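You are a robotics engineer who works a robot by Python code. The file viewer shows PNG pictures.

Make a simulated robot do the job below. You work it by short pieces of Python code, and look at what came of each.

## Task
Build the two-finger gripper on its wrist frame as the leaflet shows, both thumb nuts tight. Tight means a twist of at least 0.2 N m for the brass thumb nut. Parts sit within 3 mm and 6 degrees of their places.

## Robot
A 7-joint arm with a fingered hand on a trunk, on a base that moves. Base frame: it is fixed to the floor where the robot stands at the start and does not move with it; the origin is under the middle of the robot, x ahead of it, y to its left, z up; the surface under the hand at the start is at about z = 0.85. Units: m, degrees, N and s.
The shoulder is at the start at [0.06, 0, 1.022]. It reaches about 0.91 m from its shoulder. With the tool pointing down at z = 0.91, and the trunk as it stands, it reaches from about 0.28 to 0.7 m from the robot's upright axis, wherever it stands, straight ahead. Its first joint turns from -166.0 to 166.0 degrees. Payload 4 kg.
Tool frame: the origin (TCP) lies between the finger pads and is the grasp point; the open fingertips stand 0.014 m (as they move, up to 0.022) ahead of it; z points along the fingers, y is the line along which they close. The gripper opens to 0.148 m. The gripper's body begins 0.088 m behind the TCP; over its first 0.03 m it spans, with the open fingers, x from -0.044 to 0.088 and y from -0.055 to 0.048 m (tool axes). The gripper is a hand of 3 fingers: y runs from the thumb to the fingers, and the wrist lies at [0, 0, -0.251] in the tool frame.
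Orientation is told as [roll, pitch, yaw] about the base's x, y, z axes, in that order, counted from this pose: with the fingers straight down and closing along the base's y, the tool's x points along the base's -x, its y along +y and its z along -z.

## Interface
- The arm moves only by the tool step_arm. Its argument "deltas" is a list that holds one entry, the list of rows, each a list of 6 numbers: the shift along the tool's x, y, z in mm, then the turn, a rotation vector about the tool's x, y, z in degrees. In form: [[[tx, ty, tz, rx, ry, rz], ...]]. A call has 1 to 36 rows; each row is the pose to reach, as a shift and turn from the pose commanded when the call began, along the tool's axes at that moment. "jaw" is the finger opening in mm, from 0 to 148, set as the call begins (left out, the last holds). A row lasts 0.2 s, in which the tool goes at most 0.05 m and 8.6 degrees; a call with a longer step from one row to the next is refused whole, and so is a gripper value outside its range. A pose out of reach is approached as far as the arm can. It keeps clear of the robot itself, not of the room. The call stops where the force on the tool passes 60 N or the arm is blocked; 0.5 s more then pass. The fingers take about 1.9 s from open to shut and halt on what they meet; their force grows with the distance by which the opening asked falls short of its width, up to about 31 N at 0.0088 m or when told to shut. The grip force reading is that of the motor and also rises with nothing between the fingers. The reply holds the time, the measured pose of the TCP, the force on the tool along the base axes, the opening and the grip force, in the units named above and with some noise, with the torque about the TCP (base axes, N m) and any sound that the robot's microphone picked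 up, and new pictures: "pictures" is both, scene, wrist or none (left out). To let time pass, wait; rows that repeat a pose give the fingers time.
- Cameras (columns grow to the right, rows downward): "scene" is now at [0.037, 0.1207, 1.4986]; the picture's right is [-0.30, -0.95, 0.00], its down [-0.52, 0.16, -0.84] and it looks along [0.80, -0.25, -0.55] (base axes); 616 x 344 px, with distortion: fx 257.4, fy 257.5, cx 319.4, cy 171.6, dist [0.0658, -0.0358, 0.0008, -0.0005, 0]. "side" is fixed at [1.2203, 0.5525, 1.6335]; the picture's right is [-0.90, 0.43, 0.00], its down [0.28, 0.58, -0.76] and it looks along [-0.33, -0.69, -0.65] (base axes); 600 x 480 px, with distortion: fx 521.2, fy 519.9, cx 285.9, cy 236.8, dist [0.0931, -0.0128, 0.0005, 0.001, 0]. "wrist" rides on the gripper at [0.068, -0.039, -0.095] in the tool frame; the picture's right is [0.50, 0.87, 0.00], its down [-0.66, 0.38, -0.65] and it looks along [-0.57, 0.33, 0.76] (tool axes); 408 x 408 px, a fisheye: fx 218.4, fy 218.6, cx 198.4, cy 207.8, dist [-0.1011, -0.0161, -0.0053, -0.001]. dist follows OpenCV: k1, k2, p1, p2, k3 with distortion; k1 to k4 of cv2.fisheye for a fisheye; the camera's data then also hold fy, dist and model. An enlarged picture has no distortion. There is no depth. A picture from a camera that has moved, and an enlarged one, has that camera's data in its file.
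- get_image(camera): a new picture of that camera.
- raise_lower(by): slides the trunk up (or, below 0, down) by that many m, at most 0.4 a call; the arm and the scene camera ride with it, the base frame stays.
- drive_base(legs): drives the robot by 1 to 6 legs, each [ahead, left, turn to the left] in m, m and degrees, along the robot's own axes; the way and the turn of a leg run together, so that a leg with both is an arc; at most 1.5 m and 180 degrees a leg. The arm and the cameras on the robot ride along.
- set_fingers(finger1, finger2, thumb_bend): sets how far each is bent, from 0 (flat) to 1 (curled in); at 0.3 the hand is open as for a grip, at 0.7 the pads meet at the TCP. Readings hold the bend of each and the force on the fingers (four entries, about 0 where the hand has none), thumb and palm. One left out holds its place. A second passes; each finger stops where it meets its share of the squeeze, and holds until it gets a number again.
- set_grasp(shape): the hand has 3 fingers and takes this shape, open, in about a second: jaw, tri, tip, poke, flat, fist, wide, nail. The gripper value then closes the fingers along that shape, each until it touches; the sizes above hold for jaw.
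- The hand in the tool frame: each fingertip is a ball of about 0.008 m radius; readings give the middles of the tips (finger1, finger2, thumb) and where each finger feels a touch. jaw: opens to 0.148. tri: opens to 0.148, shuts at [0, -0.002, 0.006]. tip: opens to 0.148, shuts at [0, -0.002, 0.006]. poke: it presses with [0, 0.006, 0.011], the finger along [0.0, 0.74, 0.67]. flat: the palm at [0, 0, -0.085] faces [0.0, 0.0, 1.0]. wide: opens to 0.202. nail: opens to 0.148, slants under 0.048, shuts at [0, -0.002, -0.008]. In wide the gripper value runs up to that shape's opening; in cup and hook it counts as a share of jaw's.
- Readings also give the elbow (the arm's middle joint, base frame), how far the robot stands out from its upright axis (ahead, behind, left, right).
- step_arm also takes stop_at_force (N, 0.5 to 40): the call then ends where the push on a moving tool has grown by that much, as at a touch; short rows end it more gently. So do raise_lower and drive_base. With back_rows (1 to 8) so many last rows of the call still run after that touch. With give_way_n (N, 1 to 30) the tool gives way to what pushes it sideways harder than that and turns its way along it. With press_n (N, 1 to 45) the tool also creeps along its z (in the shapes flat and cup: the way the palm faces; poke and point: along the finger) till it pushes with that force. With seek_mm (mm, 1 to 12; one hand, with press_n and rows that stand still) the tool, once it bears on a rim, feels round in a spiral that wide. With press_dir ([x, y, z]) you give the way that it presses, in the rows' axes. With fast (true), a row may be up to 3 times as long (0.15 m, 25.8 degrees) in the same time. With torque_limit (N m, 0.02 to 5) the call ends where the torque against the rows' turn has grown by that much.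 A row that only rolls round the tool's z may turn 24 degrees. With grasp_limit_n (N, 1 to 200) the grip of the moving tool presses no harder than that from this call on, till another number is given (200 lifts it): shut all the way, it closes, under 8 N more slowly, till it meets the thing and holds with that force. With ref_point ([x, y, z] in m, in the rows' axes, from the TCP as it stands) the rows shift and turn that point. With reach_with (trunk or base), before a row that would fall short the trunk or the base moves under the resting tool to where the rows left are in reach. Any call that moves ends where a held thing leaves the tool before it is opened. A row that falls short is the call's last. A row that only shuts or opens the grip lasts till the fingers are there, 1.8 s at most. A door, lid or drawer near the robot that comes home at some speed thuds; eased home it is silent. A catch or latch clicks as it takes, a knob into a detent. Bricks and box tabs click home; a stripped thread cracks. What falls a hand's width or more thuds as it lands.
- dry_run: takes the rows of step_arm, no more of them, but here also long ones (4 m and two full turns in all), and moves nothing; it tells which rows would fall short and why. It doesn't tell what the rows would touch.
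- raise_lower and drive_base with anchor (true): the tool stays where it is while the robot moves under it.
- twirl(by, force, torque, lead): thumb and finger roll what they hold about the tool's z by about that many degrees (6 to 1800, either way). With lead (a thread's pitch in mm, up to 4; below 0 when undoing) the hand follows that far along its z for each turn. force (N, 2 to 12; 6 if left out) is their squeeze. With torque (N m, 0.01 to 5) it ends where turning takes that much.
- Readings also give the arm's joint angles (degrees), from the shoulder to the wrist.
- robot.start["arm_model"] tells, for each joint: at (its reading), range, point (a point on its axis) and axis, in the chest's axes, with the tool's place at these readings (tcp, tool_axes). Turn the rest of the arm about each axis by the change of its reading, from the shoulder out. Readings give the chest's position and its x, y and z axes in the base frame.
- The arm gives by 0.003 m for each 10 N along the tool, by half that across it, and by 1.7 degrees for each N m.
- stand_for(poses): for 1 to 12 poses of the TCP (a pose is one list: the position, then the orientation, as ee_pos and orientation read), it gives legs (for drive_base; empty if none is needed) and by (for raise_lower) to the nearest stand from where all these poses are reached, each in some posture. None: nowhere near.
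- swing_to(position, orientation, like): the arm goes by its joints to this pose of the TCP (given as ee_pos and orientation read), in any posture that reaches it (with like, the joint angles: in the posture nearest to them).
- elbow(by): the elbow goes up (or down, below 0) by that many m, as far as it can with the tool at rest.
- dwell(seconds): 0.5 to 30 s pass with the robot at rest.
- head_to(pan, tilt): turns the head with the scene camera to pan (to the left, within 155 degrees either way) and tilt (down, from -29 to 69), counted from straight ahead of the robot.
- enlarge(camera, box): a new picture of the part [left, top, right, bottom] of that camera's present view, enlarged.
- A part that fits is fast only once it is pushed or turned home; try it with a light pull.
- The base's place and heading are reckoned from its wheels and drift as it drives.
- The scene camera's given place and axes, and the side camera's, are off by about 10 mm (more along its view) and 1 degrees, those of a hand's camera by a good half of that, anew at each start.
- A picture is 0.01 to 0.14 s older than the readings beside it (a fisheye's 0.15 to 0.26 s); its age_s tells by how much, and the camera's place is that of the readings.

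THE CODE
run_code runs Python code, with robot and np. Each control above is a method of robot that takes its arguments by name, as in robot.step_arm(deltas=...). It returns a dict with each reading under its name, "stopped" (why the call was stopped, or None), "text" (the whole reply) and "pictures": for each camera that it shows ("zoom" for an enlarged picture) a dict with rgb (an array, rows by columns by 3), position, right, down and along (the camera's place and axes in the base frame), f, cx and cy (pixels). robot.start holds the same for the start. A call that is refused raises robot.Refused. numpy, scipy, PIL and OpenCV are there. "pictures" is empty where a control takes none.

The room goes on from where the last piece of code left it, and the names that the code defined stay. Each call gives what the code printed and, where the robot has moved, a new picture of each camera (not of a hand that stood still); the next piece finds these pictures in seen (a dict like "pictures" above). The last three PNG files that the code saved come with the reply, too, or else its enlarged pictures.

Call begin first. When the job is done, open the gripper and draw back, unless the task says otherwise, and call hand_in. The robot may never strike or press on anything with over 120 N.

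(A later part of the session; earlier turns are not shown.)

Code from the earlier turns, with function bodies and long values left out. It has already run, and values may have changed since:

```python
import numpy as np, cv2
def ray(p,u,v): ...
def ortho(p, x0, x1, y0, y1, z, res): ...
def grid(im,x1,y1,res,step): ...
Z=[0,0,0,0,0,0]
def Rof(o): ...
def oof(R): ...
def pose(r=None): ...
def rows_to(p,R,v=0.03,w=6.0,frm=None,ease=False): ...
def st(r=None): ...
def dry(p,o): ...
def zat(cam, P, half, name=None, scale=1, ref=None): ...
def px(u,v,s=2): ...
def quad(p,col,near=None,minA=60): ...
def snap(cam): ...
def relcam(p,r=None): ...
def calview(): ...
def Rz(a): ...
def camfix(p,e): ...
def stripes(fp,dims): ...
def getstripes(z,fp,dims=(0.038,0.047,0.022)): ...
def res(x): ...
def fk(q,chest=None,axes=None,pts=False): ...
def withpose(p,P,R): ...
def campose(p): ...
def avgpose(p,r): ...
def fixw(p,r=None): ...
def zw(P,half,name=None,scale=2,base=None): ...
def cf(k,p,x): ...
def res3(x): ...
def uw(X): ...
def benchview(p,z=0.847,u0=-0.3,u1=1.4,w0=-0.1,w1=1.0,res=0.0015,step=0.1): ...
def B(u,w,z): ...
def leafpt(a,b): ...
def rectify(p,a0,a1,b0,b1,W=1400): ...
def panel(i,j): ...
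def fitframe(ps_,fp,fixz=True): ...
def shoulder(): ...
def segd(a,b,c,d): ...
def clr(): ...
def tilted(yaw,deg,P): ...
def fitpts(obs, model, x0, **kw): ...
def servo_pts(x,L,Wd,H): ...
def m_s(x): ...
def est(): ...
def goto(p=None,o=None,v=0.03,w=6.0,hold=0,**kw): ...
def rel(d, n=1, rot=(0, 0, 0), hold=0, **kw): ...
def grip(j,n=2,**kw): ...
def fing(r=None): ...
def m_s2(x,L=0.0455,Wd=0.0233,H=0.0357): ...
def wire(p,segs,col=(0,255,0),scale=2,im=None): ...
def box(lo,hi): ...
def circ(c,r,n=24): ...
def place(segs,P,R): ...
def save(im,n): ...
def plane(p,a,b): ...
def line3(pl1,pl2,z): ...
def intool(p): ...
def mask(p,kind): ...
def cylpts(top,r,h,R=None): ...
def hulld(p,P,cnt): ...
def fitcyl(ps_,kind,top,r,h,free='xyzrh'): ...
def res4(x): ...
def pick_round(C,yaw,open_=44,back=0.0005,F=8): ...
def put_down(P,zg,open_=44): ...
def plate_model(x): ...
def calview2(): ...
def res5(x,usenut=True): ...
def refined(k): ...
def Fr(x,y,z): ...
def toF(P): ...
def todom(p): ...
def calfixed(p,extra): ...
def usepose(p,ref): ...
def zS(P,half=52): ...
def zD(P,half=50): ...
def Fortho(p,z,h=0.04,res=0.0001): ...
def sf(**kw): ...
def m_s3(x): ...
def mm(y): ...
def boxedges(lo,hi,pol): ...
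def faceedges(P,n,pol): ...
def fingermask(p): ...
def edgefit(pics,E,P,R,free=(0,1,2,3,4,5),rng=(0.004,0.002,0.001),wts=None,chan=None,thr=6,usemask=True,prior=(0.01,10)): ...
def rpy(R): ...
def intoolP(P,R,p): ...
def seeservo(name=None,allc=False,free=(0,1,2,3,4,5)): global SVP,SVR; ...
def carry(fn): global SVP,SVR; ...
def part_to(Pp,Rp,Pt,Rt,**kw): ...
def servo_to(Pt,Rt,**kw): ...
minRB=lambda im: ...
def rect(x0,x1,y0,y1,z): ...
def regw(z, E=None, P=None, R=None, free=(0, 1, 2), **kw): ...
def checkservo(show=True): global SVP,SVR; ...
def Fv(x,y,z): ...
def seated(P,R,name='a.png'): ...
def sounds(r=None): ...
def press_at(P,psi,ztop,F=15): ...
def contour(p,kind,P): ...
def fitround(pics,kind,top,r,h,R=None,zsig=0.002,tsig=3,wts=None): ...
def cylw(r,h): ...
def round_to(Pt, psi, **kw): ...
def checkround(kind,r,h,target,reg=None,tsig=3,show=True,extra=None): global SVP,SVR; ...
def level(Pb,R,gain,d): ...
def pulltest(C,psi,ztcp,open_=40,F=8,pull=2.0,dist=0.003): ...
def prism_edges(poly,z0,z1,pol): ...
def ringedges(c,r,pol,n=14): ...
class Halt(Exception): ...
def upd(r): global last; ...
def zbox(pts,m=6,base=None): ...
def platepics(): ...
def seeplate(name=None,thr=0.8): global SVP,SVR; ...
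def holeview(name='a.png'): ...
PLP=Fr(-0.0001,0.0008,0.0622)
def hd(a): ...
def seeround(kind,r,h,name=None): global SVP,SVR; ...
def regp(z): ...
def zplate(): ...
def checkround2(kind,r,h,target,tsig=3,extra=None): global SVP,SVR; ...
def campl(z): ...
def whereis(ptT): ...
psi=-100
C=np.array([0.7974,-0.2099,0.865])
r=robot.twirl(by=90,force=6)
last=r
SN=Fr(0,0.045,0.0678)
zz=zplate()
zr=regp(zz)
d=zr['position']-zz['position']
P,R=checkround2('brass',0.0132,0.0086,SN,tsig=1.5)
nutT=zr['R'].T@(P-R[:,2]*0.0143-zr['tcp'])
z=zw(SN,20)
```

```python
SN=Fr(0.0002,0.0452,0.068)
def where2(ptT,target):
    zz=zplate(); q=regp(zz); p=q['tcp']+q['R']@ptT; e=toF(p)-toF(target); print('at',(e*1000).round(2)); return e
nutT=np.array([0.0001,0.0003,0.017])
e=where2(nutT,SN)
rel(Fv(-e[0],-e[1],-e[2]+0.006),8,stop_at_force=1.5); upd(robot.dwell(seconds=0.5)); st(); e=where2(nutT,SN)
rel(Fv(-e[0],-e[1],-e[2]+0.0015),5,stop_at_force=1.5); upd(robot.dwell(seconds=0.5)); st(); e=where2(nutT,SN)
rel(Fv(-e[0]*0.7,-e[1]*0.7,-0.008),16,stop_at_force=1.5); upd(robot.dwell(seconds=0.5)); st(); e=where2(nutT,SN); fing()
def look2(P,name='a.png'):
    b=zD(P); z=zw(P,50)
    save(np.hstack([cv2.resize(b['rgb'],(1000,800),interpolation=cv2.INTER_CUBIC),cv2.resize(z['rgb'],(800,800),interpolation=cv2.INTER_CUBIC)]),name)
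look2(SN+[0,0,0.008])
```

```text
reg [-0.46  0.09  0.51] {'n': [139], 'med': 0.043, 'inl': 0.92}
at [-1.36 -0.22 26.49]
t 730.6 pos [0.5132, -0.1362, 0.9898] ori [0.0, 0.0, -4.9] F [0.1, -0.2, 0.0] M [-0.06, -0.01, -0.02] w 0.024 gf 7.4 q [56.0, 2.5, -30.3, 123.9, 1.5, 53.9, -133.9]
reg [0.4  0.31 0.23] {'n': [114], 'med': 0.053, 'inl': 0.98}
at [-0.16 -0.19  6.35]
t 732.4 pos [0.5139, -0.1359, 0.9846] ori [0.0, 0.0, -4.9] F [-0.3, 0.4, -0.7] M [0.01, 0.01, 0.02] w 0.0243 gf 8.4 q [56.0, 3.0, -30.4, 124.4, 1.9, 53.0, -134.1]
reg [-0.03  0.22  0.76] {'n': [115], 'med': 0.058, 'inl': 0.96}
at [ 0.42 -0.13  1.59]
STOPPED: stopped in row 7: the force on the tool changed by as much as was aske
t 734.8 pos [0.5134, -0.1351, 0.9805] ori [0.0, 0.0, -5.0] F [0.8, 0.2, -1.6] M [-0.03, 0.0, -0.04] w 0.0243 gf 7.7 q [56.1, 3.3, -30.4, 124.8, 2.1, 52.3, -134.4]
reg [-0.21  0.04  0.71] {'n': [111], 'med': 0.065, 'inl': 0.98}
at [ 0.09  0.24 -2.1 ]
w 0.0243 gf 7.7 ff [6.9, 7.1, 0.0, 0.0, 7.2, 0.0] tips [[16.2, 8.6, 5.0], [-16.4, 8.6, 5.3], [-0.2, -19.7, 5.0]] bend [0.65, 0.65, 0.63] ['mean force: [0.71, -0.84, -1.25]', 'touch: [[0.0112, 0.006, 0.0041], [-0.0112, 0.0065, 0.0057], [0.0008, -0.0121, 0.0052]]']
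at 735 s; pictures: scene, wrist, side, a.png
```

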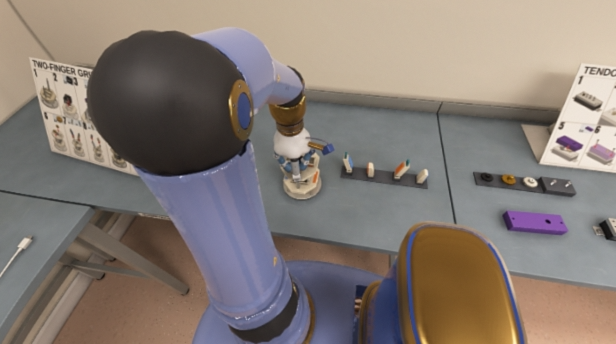

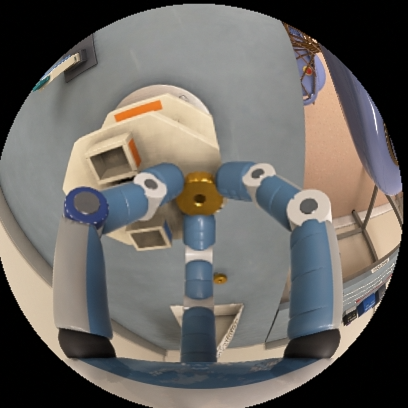

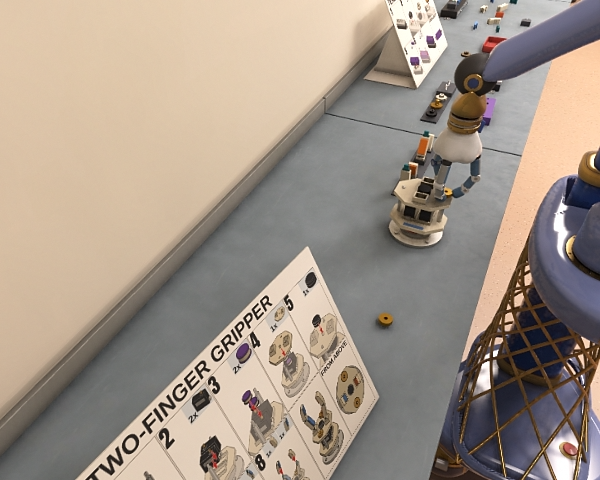

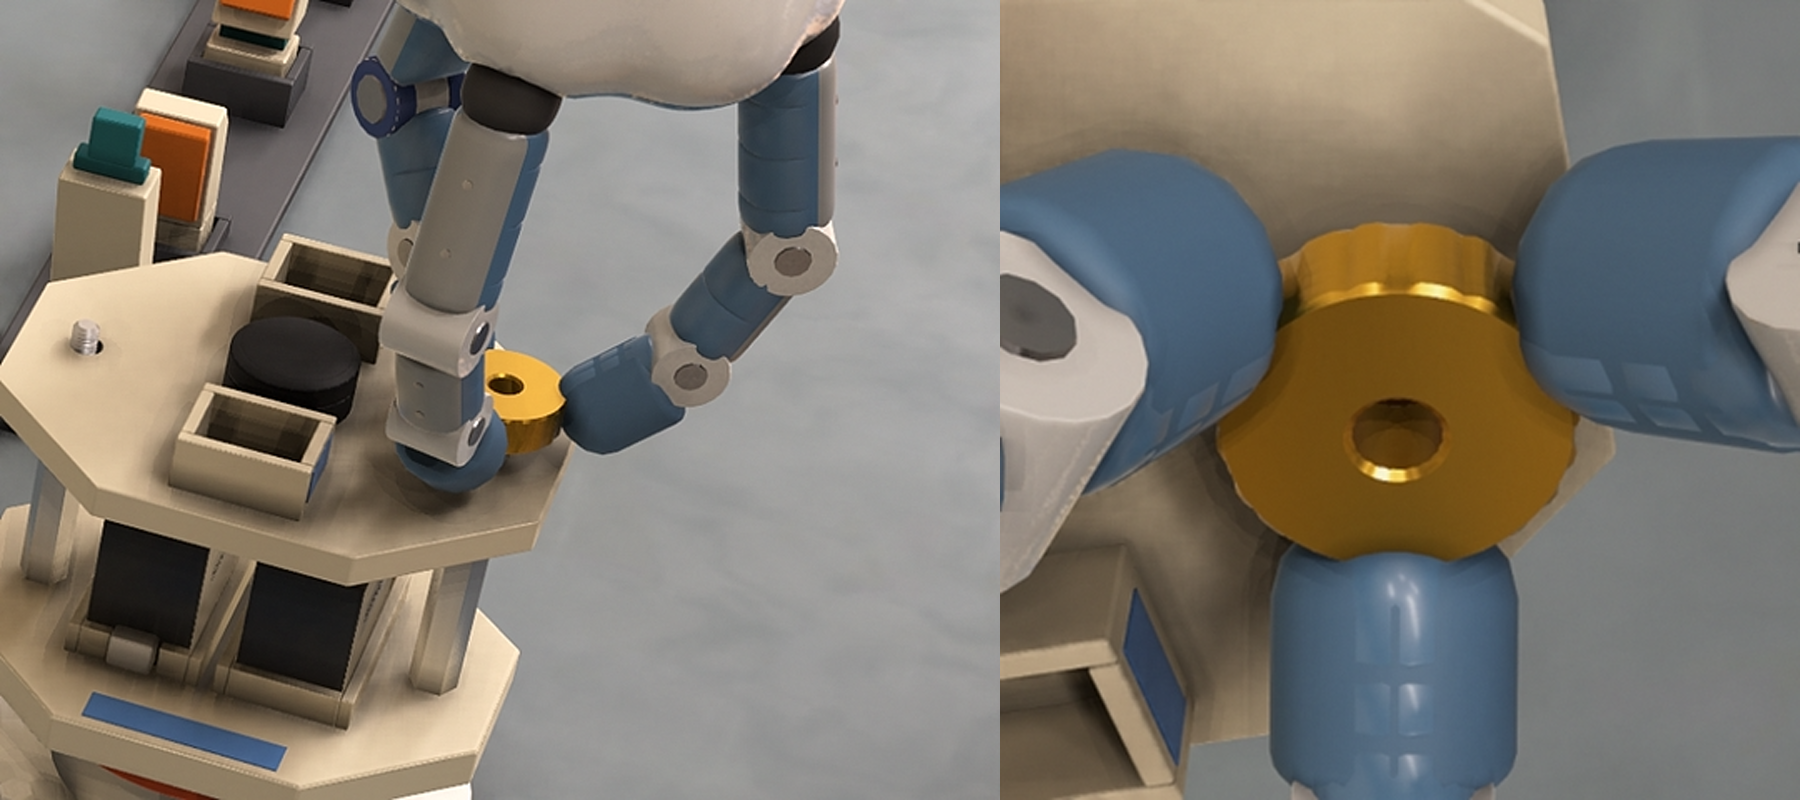

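```python
b=zD(SN+[0,0,0.008]); Pt,Rt=est()
# distal joint of finger1 seen in the side view: cut its ray with the finger's side plane
tip=Pt+Rt@np.array(last['fingertips'][0]); rad=Rt@np.array([0.866,0.5,0]); nrm=np.cross(rad,[0,0,1])
if nrm@(b['position']-tip)<0: nrm=-nrm
for uv in ((690,376),(793,262)):
    o,dd=ray(b,uv[0]*0.6,uv[1]*479/800); t=((Pt+nrm*0.009-o)@nrm)/(dd@nrm); X=o+dd*t; print('joint r',(X-Pt)@rad*1000,'up from tip',(X-tip)[2]*1000)
def clearance(th,h,r0,sl=35,rad=8.5):
    s=np.linspace(0,25,51); r=r0+s*np.cos(np.radians(sl)); z=h+s*np.sin(np.radians(sl))
    x=r*np.cos(np.radians(th)); y=45+r*np.sin(np.radians(th))
    dc=np.hypot(np.maximum(np.hypot(x,y)-14,0),np.maximum(z-12.3,0)).min()-rad
    ds=np.sqrt(np.maximum(np.maximum(20.5-abs(x),abs(x)-43.3),0)**2+np.maximum(abs(y)-15,0)**2+np.maximum(z-12.5,0)**2).min()-rad
    return min(dc,ds)
for h in (12,13,14.5,16):
    for r0 in (19,23.5): print(h,r0,[round(clearance(270-k,h,r0),1) for k in range(0,65,5)])
```

```text
joint r 34.935850754708525 up from tip 15.698288190032494
joint r 48.99846549221472 up from tip 45.828020290507474
12 19 [np.float64(-1.9), np.float64(-1.7), np.float64(-1.2), np.float64(-0.5), np.float64(0.7), np.float64(2.2), np.float64(1.4), np.float64(1.0), np.float64(1.6), np.float64(2.8), np.float64(4.3), np.float64(6.0), np.float64(7.9)]
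12 23.5 [np.float64(-4.4), np.float64(-4.3), np.float64(-3.7), np.float64(-2.8), np.float64(-1.4), np.float64(0.4), np.float64(-1.1), np.float64(-1.5), np.float64(-0.8), np.float64(0.6), np.float64(2.1), np.float64(4.0), np.float64(6.1)]
13 19 [np.float64(-1.0), np.float64(-0.9), np.float64(-0.5), np.float64(0.3), np.float64(1.4), np.float64(2.8), np.float64(2.2), np.float64(1.9), np.float64(2.4), np.float64(3.5), np.float64(4.9), np.float64(6.6), np.float64(8.5)]
13 23.5 [np.float64(-3.6), np.float64(-3.5), np.float64(-2.9), np.float64(-2.1), np.float64(-0.8), np.float64(1.0), np.float64(-0.3), np.float64(-0.7), np.float64(-0.0), np.float64(1.3), np.float64(2.8), np.float64(4.6), np.float64(6.6)]
14.5 19 [np.float64(0.2), np.float64(0.3), np.float64(0.7), np.float64(1.4), np.float64(2.5), np.float64(3.8), np.float64(3.3), np.float64(3.1), np.float64(3.5), np.float64(4.6), np.float64(6.0), np.float64(7.5), np.float64(9.3)]
14.5 23.5 [np.float64(-2.4), np.float64(-2.2), np.float64(-1.8), np.float64(-0.9), np.float64(0.3), np.float64(1.8), np.float64(0.9), np.float64(0.5), np.float64(1.1), np.float64(2.3), np.float64(3.8), np.float64(5.5), np.float64(7.5)]
16 19 [np.float64(1.4), np.float64(1.5), np.float64(1.9), np.float64(2.6), np.float64(3.5), np.float64(4.8), np.float64(4.5), np.float64(4.3), np.float64(4.7), np.float64(5.6), np.float64(7.0), np.float64(8.5), np.float64(10.2)]
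16 23.5 [np.float64(-1.2), np.float64(-1.0), np.float64(-0.6), np.float64(0.2), np.float64(1.3), np.float64(2.7), np.float64(2.0), np.float64(1.7), np.float64(2.2), np.float64(3.4), np.float64(4.8), np.float64(6.5), np.float64(8.4)]
at 735 s; pictures: 1388_zoom.png
```

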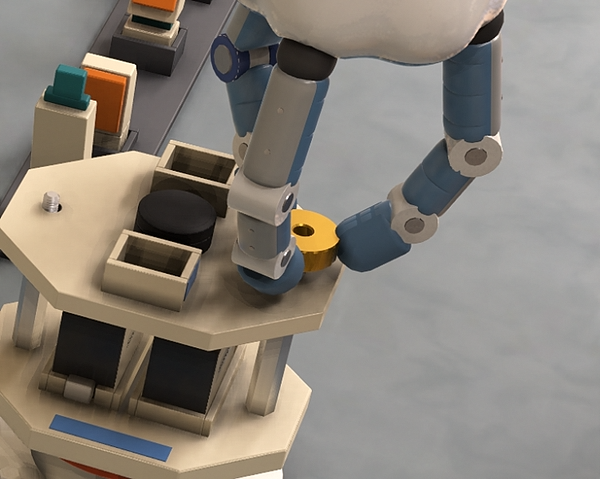

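```python
def roll(deg,step=8,dz=0,hold=0,**kw):
    n=max(1,int(np.ceil(abs(deg)/step))); rows=[[0,0,float(dz*k/n),0,0,float(deg*k/n)] for k in range(1,n+1)]
    r=robot.step_arm(deltas=[rows+[rows[-1]]*hold],**kw)
    global last; last=r
    if r.get('stopped'): print('STOP:',r['stopped'][:120])
    for l in r['text'].split('\n'):
        if l.startswith('heard'): print('>>>',l)
    return r
r=roll(50,torque_limit=0.12,dz=0.5); st(); fing()
upd(robot.dwell(seconds=0.5)); f0=np.array(last['mean force']); z0=est()[0][2]
rel([0,0,0.002],4,stop_at_force=2.5); upd(robot.dwell(seconds=0.5)); print(f0,last['mean force'],est()[0][2]-z0)
rel([0,0,-(est()[0][2]-z0)-0.0003],2); upd(robot.dwell(seconds=0.5)); print(last['mean force'],est()[0][2]-z0)
look2(SN+[0,0,0.008])
```

```text
t 736.6 pos [0.5135, -0.1353, 0.9805] ori [0.0, 0.0, -55.0] F [0.3, 0.2, -2.6] M [-0.02, 0.0, -0.01] w 0.0245 gf 7.5 q [53.7, 3.5, -33.0, 124.7, 2.6, 52.4, -85.0]
w 0.0245 gf 7.5 ff [6.4, 6.9, 0.1, 0.0, 6.4, 0.0] tips [[17.3, 8.5, 5.3], [-16.4, 8.6, 5.3], [-0.2, -19.7, 5.0]] bend [0.64, 0.65, 0.63] ['touch: [[0.0108, 0.0066, 0.005], [-0.0107, 0.0071, 0.0049], [-0.0004, -0.0132, 0.0045]]']
STOPPED: stopped in row 4: the force on the tool changed by as much as was aske
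[-0.09 -0.06 -1.59] [0.08, 0.54, -2.25] 0.0001033724525990598
[0.09, 0.27, -1.3] -0.0001917221571052785
at 740 s; pictures: scene, wrist, side, a.png
```

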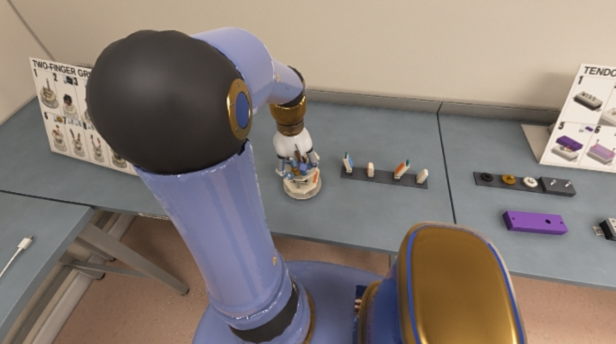

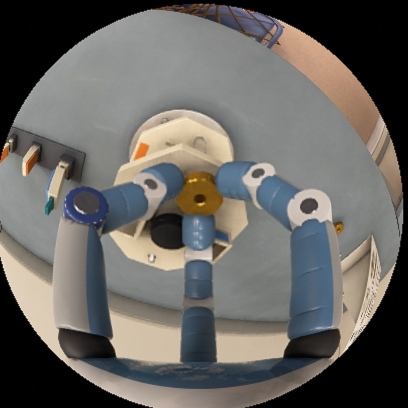

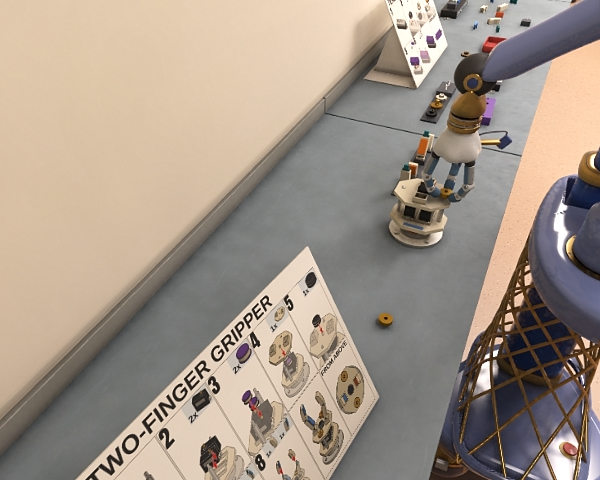

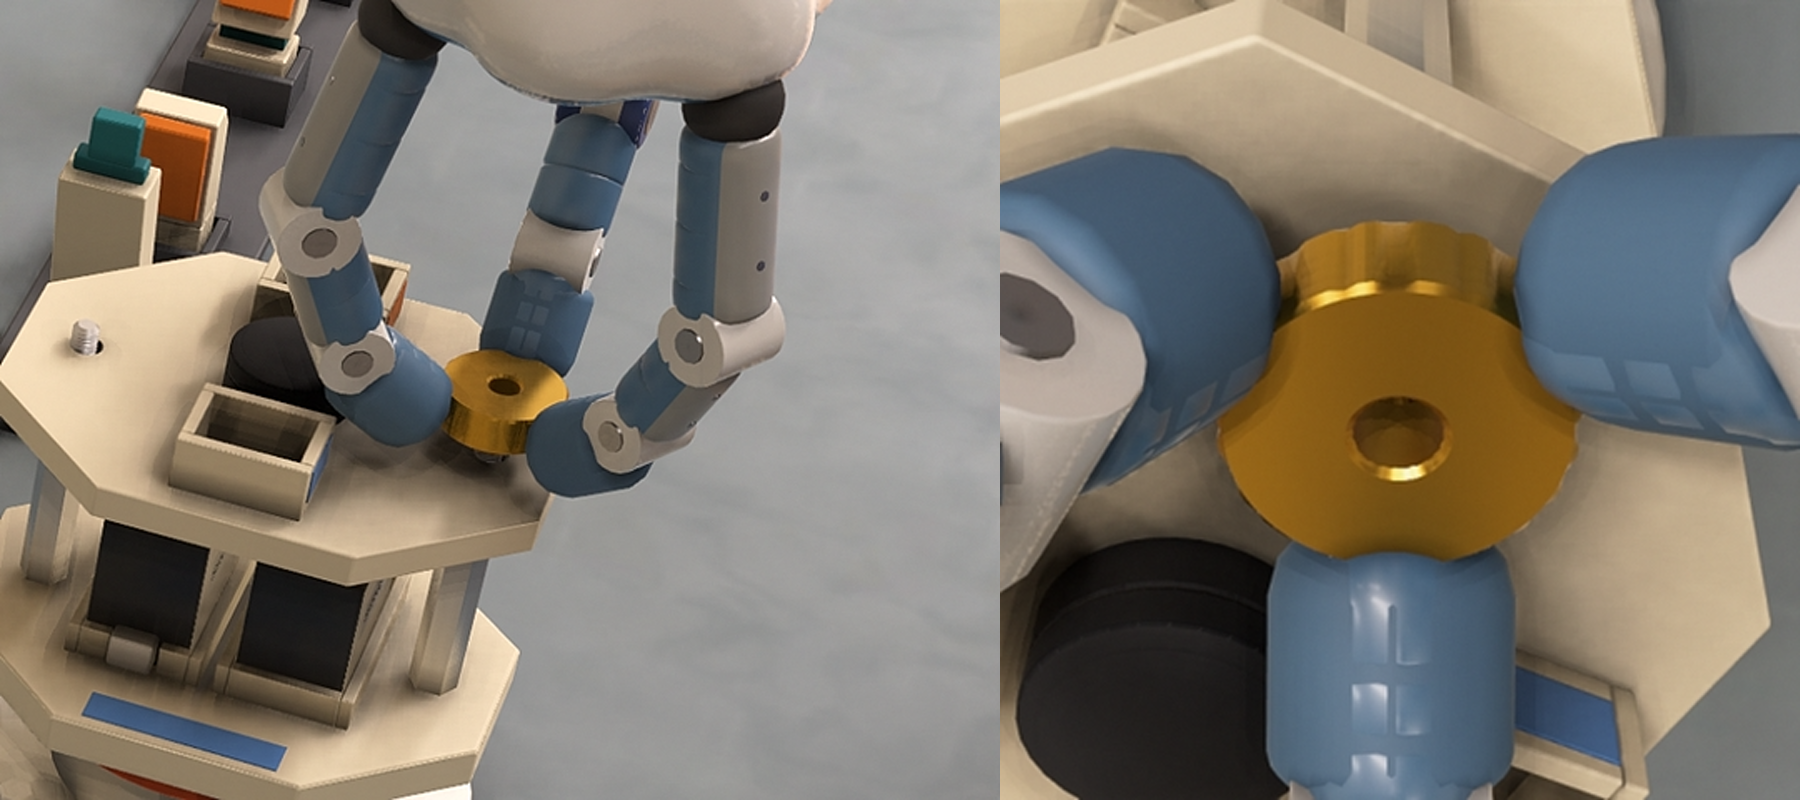

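```python
def nutheight(S,guess):
    upd(robot.dwell(seconds=0.5))
    zz=zplate(); q=regp(zz); d=q['position']-zz['position']
    z=zw(guess-[0,0,0.004],45); z['position']=z['position']+d
    b=zD(guess)
    x,m=fitcyl([z],'brass',[S[0],S[1],guess[2]],0.0132,0.0086,'z')
    x2,m2=fitcyl([b],'brass',[S[0],S[1],guess[2]],0.0132,0.0086,'z')
    x3,m3=fitcyl([z],'brass',[S[0],S[1],x2[2]],0.0132,0.0086,'xy')
    print('nut top over plate: wrist %.2f (%.2f) side %.2f (%.2f)'%((x[2]-PLP[2])*1000,m,(x2[2]-PLP[2])*1000,m2),'xy in tool',(z['R'].T@(x3[:3]-d-z['tcp'])*1000).round(2))
    return x[2],x2[2]
grip(32,3); fing()
AX=est()[0].copy(); print(AX, SN)
rel([0,0,0.012],3)
NT=0.9785
goto([AX[0],AX[1],NT+0.016],[0,0,-107],w=8)
print(nutheight(SN,np.r_[SN[:2],NT]))
def stroke(AX,NT,psi0,deg=70,lim=0.12,F=8,back=True,verbose=False):
    goto([AX[0],AX[1],NT+0.0042],[0,0,psi0],v=0.004,w=8,stop_at_force=3)
    if last.get('stopped'): fing(); raise Halt('touch on the way down')
    grip(0,3,grasp_limit_n=F); y0=last['orientation'][2]; f0=last['ft_force']
    r=roll(deg,step=10,torque_limit=lim,dz=0.2); hit=bool(r.get('stopped'))
    done=(y0-r['orientation'][2])%360
    print('stroke %.0f F0 %s F %s M %s ff %s z %.4f'%(done,f0,r['ft_force'],r['moment'],r['finger forces'],r['ee_pos'][2]))
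    if hit or not back: return hit,done
    grip(32,2)
    rows=[[0,0,-3,0,0,0]]+[[0,0,-3,0,0,-float(done*k/5)] for k in range(1,6)]
    upd(robot.step_arm(deltas=[rows]))
    return False,done
tot=50
for k in range(5):
    hit,dn=stroke(AX,NT,-107); tot+=dn; NT-=dn/360*0.001
    if hit: break
print(tot,NT-PLP[2]); print(nutheight(SN,np.r_[SN[:2],NT])); look2(SN+[0,0,0.008])
```

```text
w 0.0321 gf 0.0 ff [0.1, 0.0, 0.1, 0.0, 0.1, 0.0] tips [[21.6, 11.5, 6.0], [-21.3, 11.8, 5.7], [0.2, -22.9, 6.2]] bend [0.62, 0.62, 0.61] ['mean force: [-0.05, 0.14, 0.26]']
[ 0.5135 -0.1351  0.9809] [ 0.5135 -0.1348  0.9671]
reg [-0.38  0.62 -0.29] {'n': [117], 'med': 0.033, 'inl': 0.98}
nut top over plate: wrist 17.65 (0.51) side 17.91 (1.00) xy in tool [-0.85  0.42 14.33]
(np.float64(0.9789685561425414), np.float64(0.979228970086538))
stroke 70 F0 [0.4, 0.3, -0.3] F [0.7, 0.3, 0.1] M [0.01, -0.01, 0.04] ff [5.4, 5.0, 0.1, 0.0, 5.0, 0.0] z 0.9819
stroke 71 F0 [1.1, 0.0, -0.1] F [-0.1, -1.1, 0.5] M [0.0, 0.01, 0.06] ff [6.1, 6.3, 0.0, 0.0, 4.9, 0.0] z 0.9811
stroke 70 F0 [0.4, -0.2, 0.3] F [0.3, 0.3, 0.8] M [-0.03, -0.01, 0.06] ff [6.8, 5.9, 0.0, 0.0, 5.5, 0.0] z 0.9819
stroke 70 F0 [-0.1, 1.0, 0.0] F [0.4, -0.2, 0.3] M [-0.01, 0.0, 0.02] ff [5.4, 4.8, 0.0, 0.1, 5.4, 0.1] z 0.9808
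stroke 70 F0 [1.0, 0.9, -0.3] F [0.6, -0.2, 0.0] M [0.01, -0.02, 0.02] ff [5.5, 4.5, 0.0, 0.0, 4.9, 0.0] z 0.9813
401.5000000000001 0.01620634547498978
reg [-0.07  0.07  0.38] {'n': [131], 'med': 0.025, 'inl': 0.93}
nut top over plate: wrist 16.81 (0.46) side 16.99 (1.18) xy in tool [0.86 0.63 6.55]
(np.float64(0.9781300524222465), np.float64(0.9783048140738805))
at 778 s; pictures: scene, wrist, side, a.png
```

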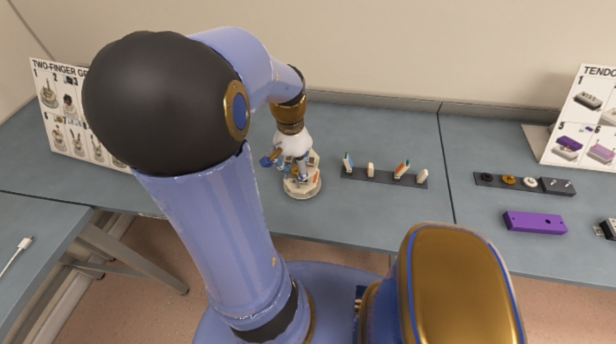

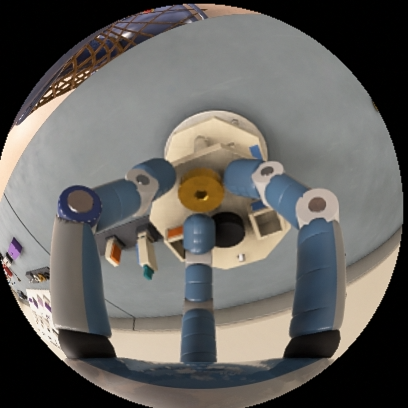

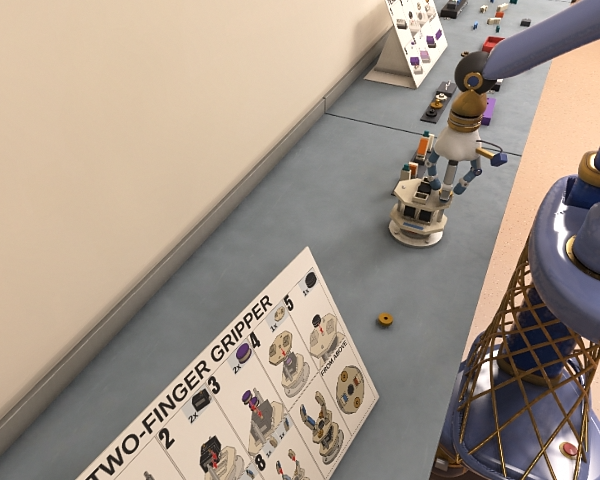

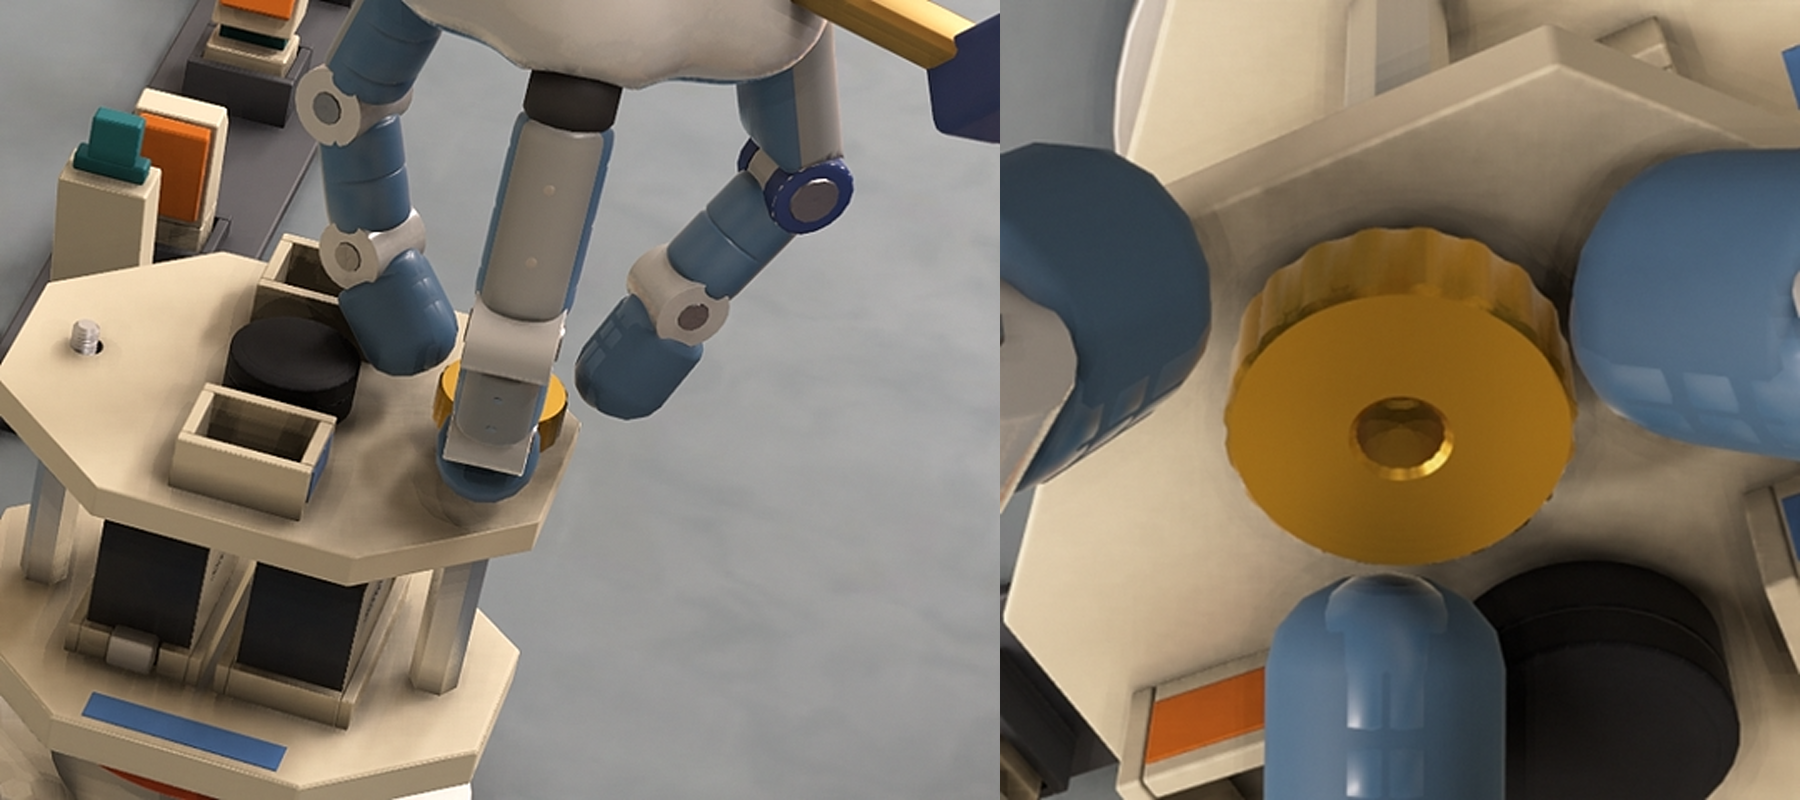

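```python
NT=0.9777
for k in range(16):
    hit,dn=stroke(AX,NT,-107); tot+=dn; NT-=dn/360*0.001
    if hit: break
print(tot,NT-PLP[2]); upd(robot.dwell(seconds=0.5)); st(); fing(); print(nutheight(SN,np.r_[SN[:2],NT])); look2(SN+[0,0,0.008])
```

```text
stroke 70 F0 [-1.6, -0.5, 0.7] F [-1.6, -0.6, -0.2] M [0.01, 0.04, 0.02] ff [4.1, 5.6, 0.0, 0.0, 5.9, 0.0] z 0.9820
stroke 70 F0 [0.4, -1.6, 0.4] F [0.9, -2.4, 0.4] M [-0.03, -0.01, 0.02] ff [7.7, 8.1, 0.1, 0.0, 5.3, 0.0] z 0.9805
stroke 70 F0 [0.2, 0.0, -0.3] F [0.6, -0.7, 0.1] M [0.0, 0.05, 0.03] ff [5.8, 5.8, 0.0, 0.0, 5.8, 0.0] z 0.9803
stroke 70 F0 [1.2, -1.1, 0.0] F [-1.0, -0.5, -1.0] M [0.0, -0.01, 0.03] ff [6.4, 6.8, 0.1, 0.0, 5.5, 0.2] z 0.9811
stroke 70 F0 [0.7, -0.2, 0.3] F [0.2, 0.6, 0.6] M [-0.01, 0.02, 0.05] ff [5.9, 5.8, 0.1, 0.1, 6.7, 0.0] z 0.9814
stroke 70 F0 [-0.8, -0.4, 0.5] F [-0.6, 0.2, 0.2] M [0.01, 0.01, 0.01] ff [7.3, 7.6, 0.0, 0.0, 7.9, 0.0] z 0.9802
stroke 70 F0 [2.5, -0.5, -0.2] F [1.7, -1.6, 0.2] M [-0.02, -0.03, 0.02] ff [8.6, 7.4, 0.0, 0.1, 5.9, 0.0] z 0.9809
stroke 70 F0 [-0.2, 0.0, 0.1] F [-1.7, -1.7, -1.3] M [0.01, 0.03, 0.01] ff [4.6, 6.6, 0.0, 0.0, 5.1, 0.0] z 0.9794
stroke 70 F0 [0.9, 0.0, -0.1] F [-1.3, -0.8, 0.1] M [0.02, -0.02, 0.02] ff [4.6, 4.6, 0.0, 0.0, 4.2, 0.0] z 0.9797
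stroke 70 F0 [0.4, -0.3, -0.5] F [1.2, -1.0, 0.1] M [-0.01, -0.01, 0.03] ff [7.6, 6.7, 0.0, 0.0, 6.3, 0.1] z 0.9799
stroke 70 F0 [-0.2, -0.2, -0.8] F [0.5, -1.5, 0.2] M [0.0, -0.02, 0.03] ff [6.6, 6.8, 0.1, 0.0, 6.4, 0.0] z 0.9814
stroke 70 F0 [0.0, -0.9, -0.7] F [-0.1, -0.9, -0.3] M [0.02, 0.01, 0.01] ff [7.6, 7.2, 0.0, 0.0, 7.9, 0.0] z 0.9808
stroke 70 F0 [-0.4, 0.6, 0.1] F [-0.8, -1.6, 0.5] M [-0.01, -0.01, 0.02] ff [6.3, 8.7, 0.0, 0.1, 6.9, 0.0] z 0.9793
stroke 70 F0 [1.3, 1.7, 0.2] F [0.9, -0.2, 0.6] M [-0.01, 0.0, 0.07] ff [7.6, 7.1, 0.0, 0.0, 6.7, 0.1] z 0.9798
stroke 70 F0 [0.4, -1.4, -0.6] F [1.0, 0.4, 2.3] M [0.01, 0.03, 0.05] ff [4.5, 5.3, 0.0, 0.1, 5.5, 0.0] z 0.9785
stroke 70 F0 [-0.3, -0.9, 0.2] F [-1.4, -1.1, 0.2] M [0.03, 0.04, 0.09] ff [6.4, 7.7, 0.0, 0.1, 6.7, 0.1] z 0.9787
1521.9 0.013270512141655866
t 888.0 pos [0.5147, -0.1342, 0.9816] ori [-0.3, 0.0, -107.1] F [-0.1, 0.5, -0.5] M [0.0, -0.03, -0.02] w 0.0328 gf 0.1 q [43.5, 4.2, -43.2, 124.6, 3.4, 52.7, -33.3]
w 0.0328 gf 0.1 ff [0.0, 0.1, 0.0, 0.1, 0.0, 0.1] tips [[21.0, 12.1, 5.3], [-20.9, 12.0, 6.2], [-0.3, -24.0, 5.9]] bend [0.61, 0.62, 0.61] ['mean force: [-0.25, 0.16, -0.29]']
reg [-0.22  0.28  0.86] {'n': [129], 'med': 0.037, 'inl': 0.96}
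nut top over plate: wrist 13.94 (0.55) side 14.12 (1.03) xy in tool [-0.71 -0.38  6.45]
(np.float64(0.9752538645335186), np.float64(0.9754412028042034))
at 888 s; pictures: scene, wrist, side, a.png
```

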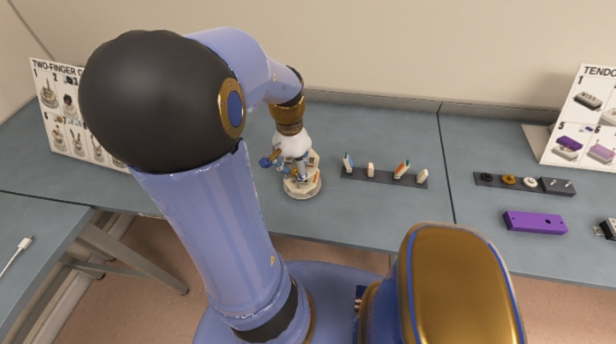

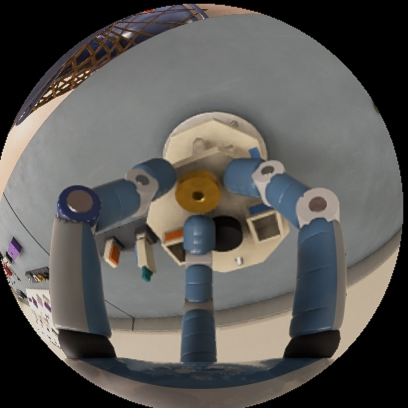

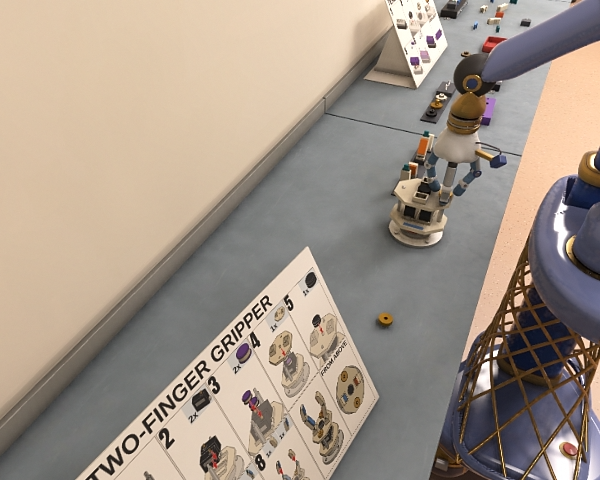

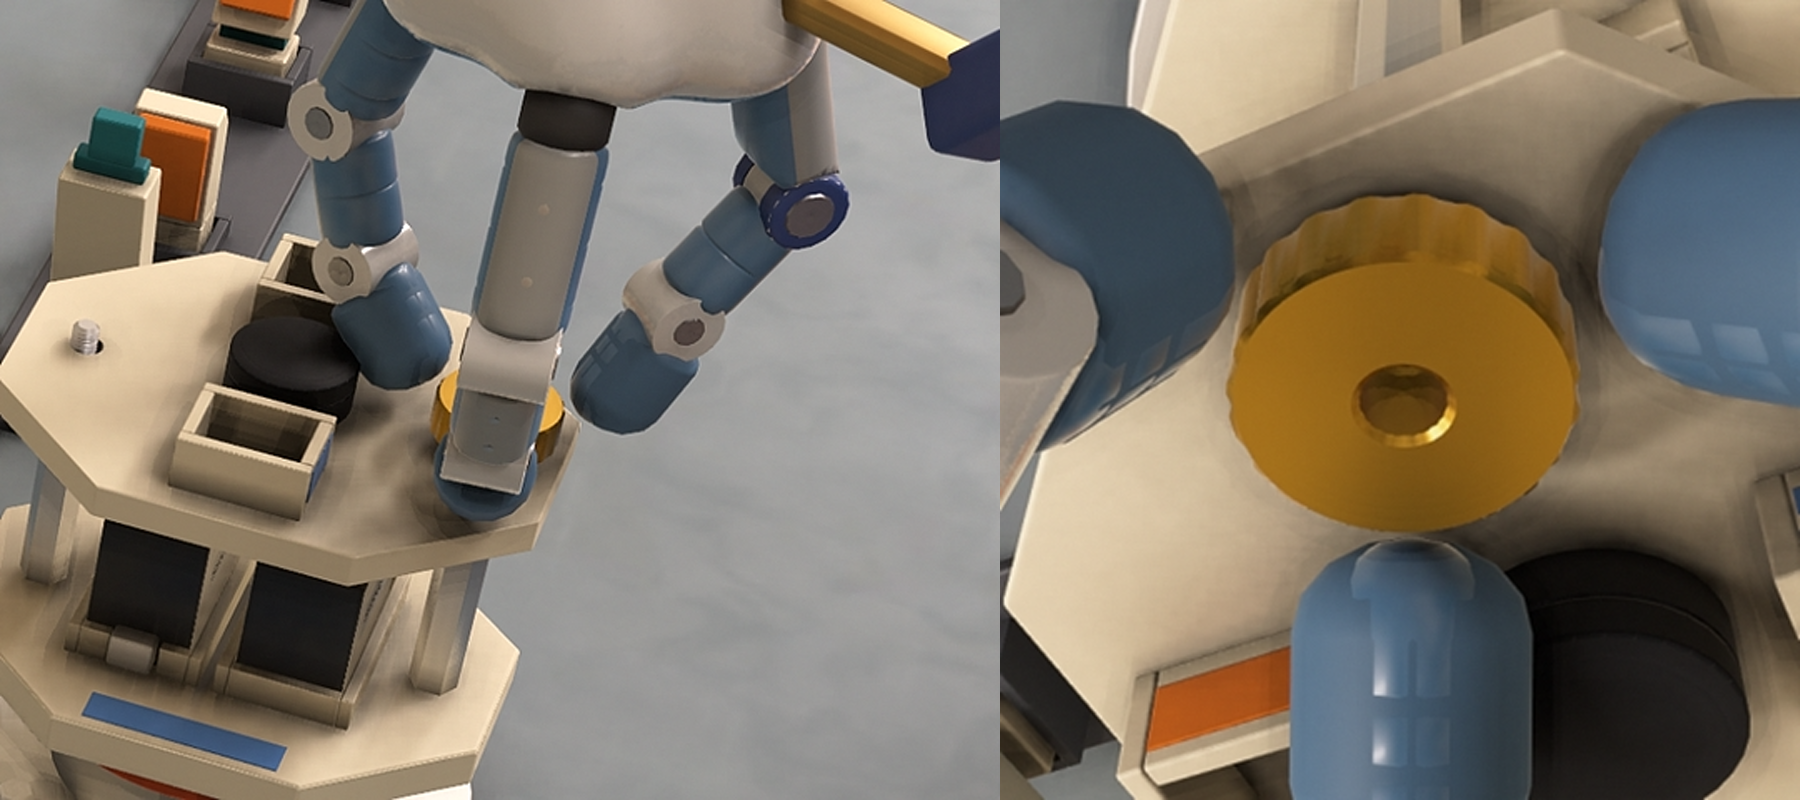

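```python
def mz(n=5):
    v=[]
    for k in range(n):
        upd(robot.step_arm(deltas=[[Z]])); v.append(last['moment'][2])
    return float(np.mean(v))
NT=0.9753
goto([SN[0],SN[1],NT+0.0032],[0,0,-122],v=0.004,w=8,stop_at_force=3); fing()
print('bias',mz(6))
grip(0,5,grasp_limit_n=22); fing(); st(); print('grip',mz(5))
z0=zw(np.r_[SN[:2],NT],35)
for k in range(8):
    r=roll(5,step=2.5,torque_limit=0.2); m=mz(4); print(last['orientation'],'Mz %.3f'%m,last['ft_force'],last['finger forces'],last['fingertips'][2])
    if m>0.24: break
z1=zw(np.r_[SN[:2],NT],35)
save(np.hstack([cv2.resize(p['rgb'],(800,800),interpolation=cv2.INTER_CUBIC) for p in (z0,z1)]),'a.png')
```

```text
w 0.0328 gf 0.1 ff [0.0, 0.1, 0.1, 0.1, 0.1, 0.1] tips [[21.0, 12.1, 5.3], [-20.9, 12.0, 6.2], [-0.3, -24.0, 5.9]] bend [0.61, 0.62, 0.61] []
bias 0.01
w 0.0229 gf 15.3 ff [12.9, 13.1, 0.1, 0.0, 14.3, 0.0] tips [[15.7, 9.2, 5.3], [-16.3, 9.1, 5.1], [-0.1, -17.1, 4.4]] bend [0.65, 0.65, 0.64] ['mean force: [-0.45, 0.48, 0.15]', 'touch: [[0.0111, 0.0068, 0.0052], [-0.0119, 0.0072, 0.0055], [-0.0007, -0.0117, 0.0051]]']
t 892.8 pos [0.5136, -0.1339, 0.9783] ori [0.0, -0.2, -121.9] F [-1.8, 0.3, -0.1] M [0.03, -0.01, 0.05] w 0.0229 gf 15.3 q [42.8, 4.2, -44.2, 125.2, 3.5, 51.7, -18.8]
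grip 0.024
[-0.1, -0.1, -127.0] Mz 0.082 [-0.1, 0.4, -2.3] [17.8, 18.6, 0.0, 0.0, 19.4, 0.0] [-0.0001, -0.0171, 0.0044]
[0.2, 0.0, -132.0] Mz 0.108 [-0.2, 0.6, -3.4] [17.8, 19.2, 0.0, 0.1, 19.9, 0.1] [-0.0001, -0.0171, 0.0044]
[0.2, -0.1, -136.8] Mz 0.128 [-0.1, 0.2, -1.0] [18.0, 19.5, 0.0, 0.1, 20.0, 0.0] [-0.0001, -0.0171, 0.0044]
[0.0, -0.2, -141.5] Mz 0.143 [0.3, -0.5, -0.2] [18.5, 19.7, 0.0, 0.1, 20.1, 0.0] [-0.0001, -0.0171, 0.0044]
[0.5, -0.1, -146.7] Mz 0.152 [0.1, 1.3, -1.9] [19.4, 19.4, 0.0, 0.0, 20.6, 0.1] [-0.0001, -0.0171, 0.0044]
[0.5, -0.1, -151.7] Mz 0.153 [0.0, -0.3, -0.5] [19.3, 20.2, 0.0, 0.0, 21.0, 0.0] [0.0, -0.0168, 0.005]
[0.1, -0.2, -156.7] Mz 0.168 [0.4, 0.0, 0.7] [19.2, 20.7, 0.0, 0.0, 20.8, 0.0] [0.0, -0.0168, 0.005]
[0.0, -0.2, -161.7] Mz 0.190 [-0.6, -0.4, -2.1] [19.1, 20.5, 0.0, 0.0, 20.8, 0.0] [0.0, -0.0168, 0.005]
at 910 s; pictures: scene, wrist, side, a.png
```

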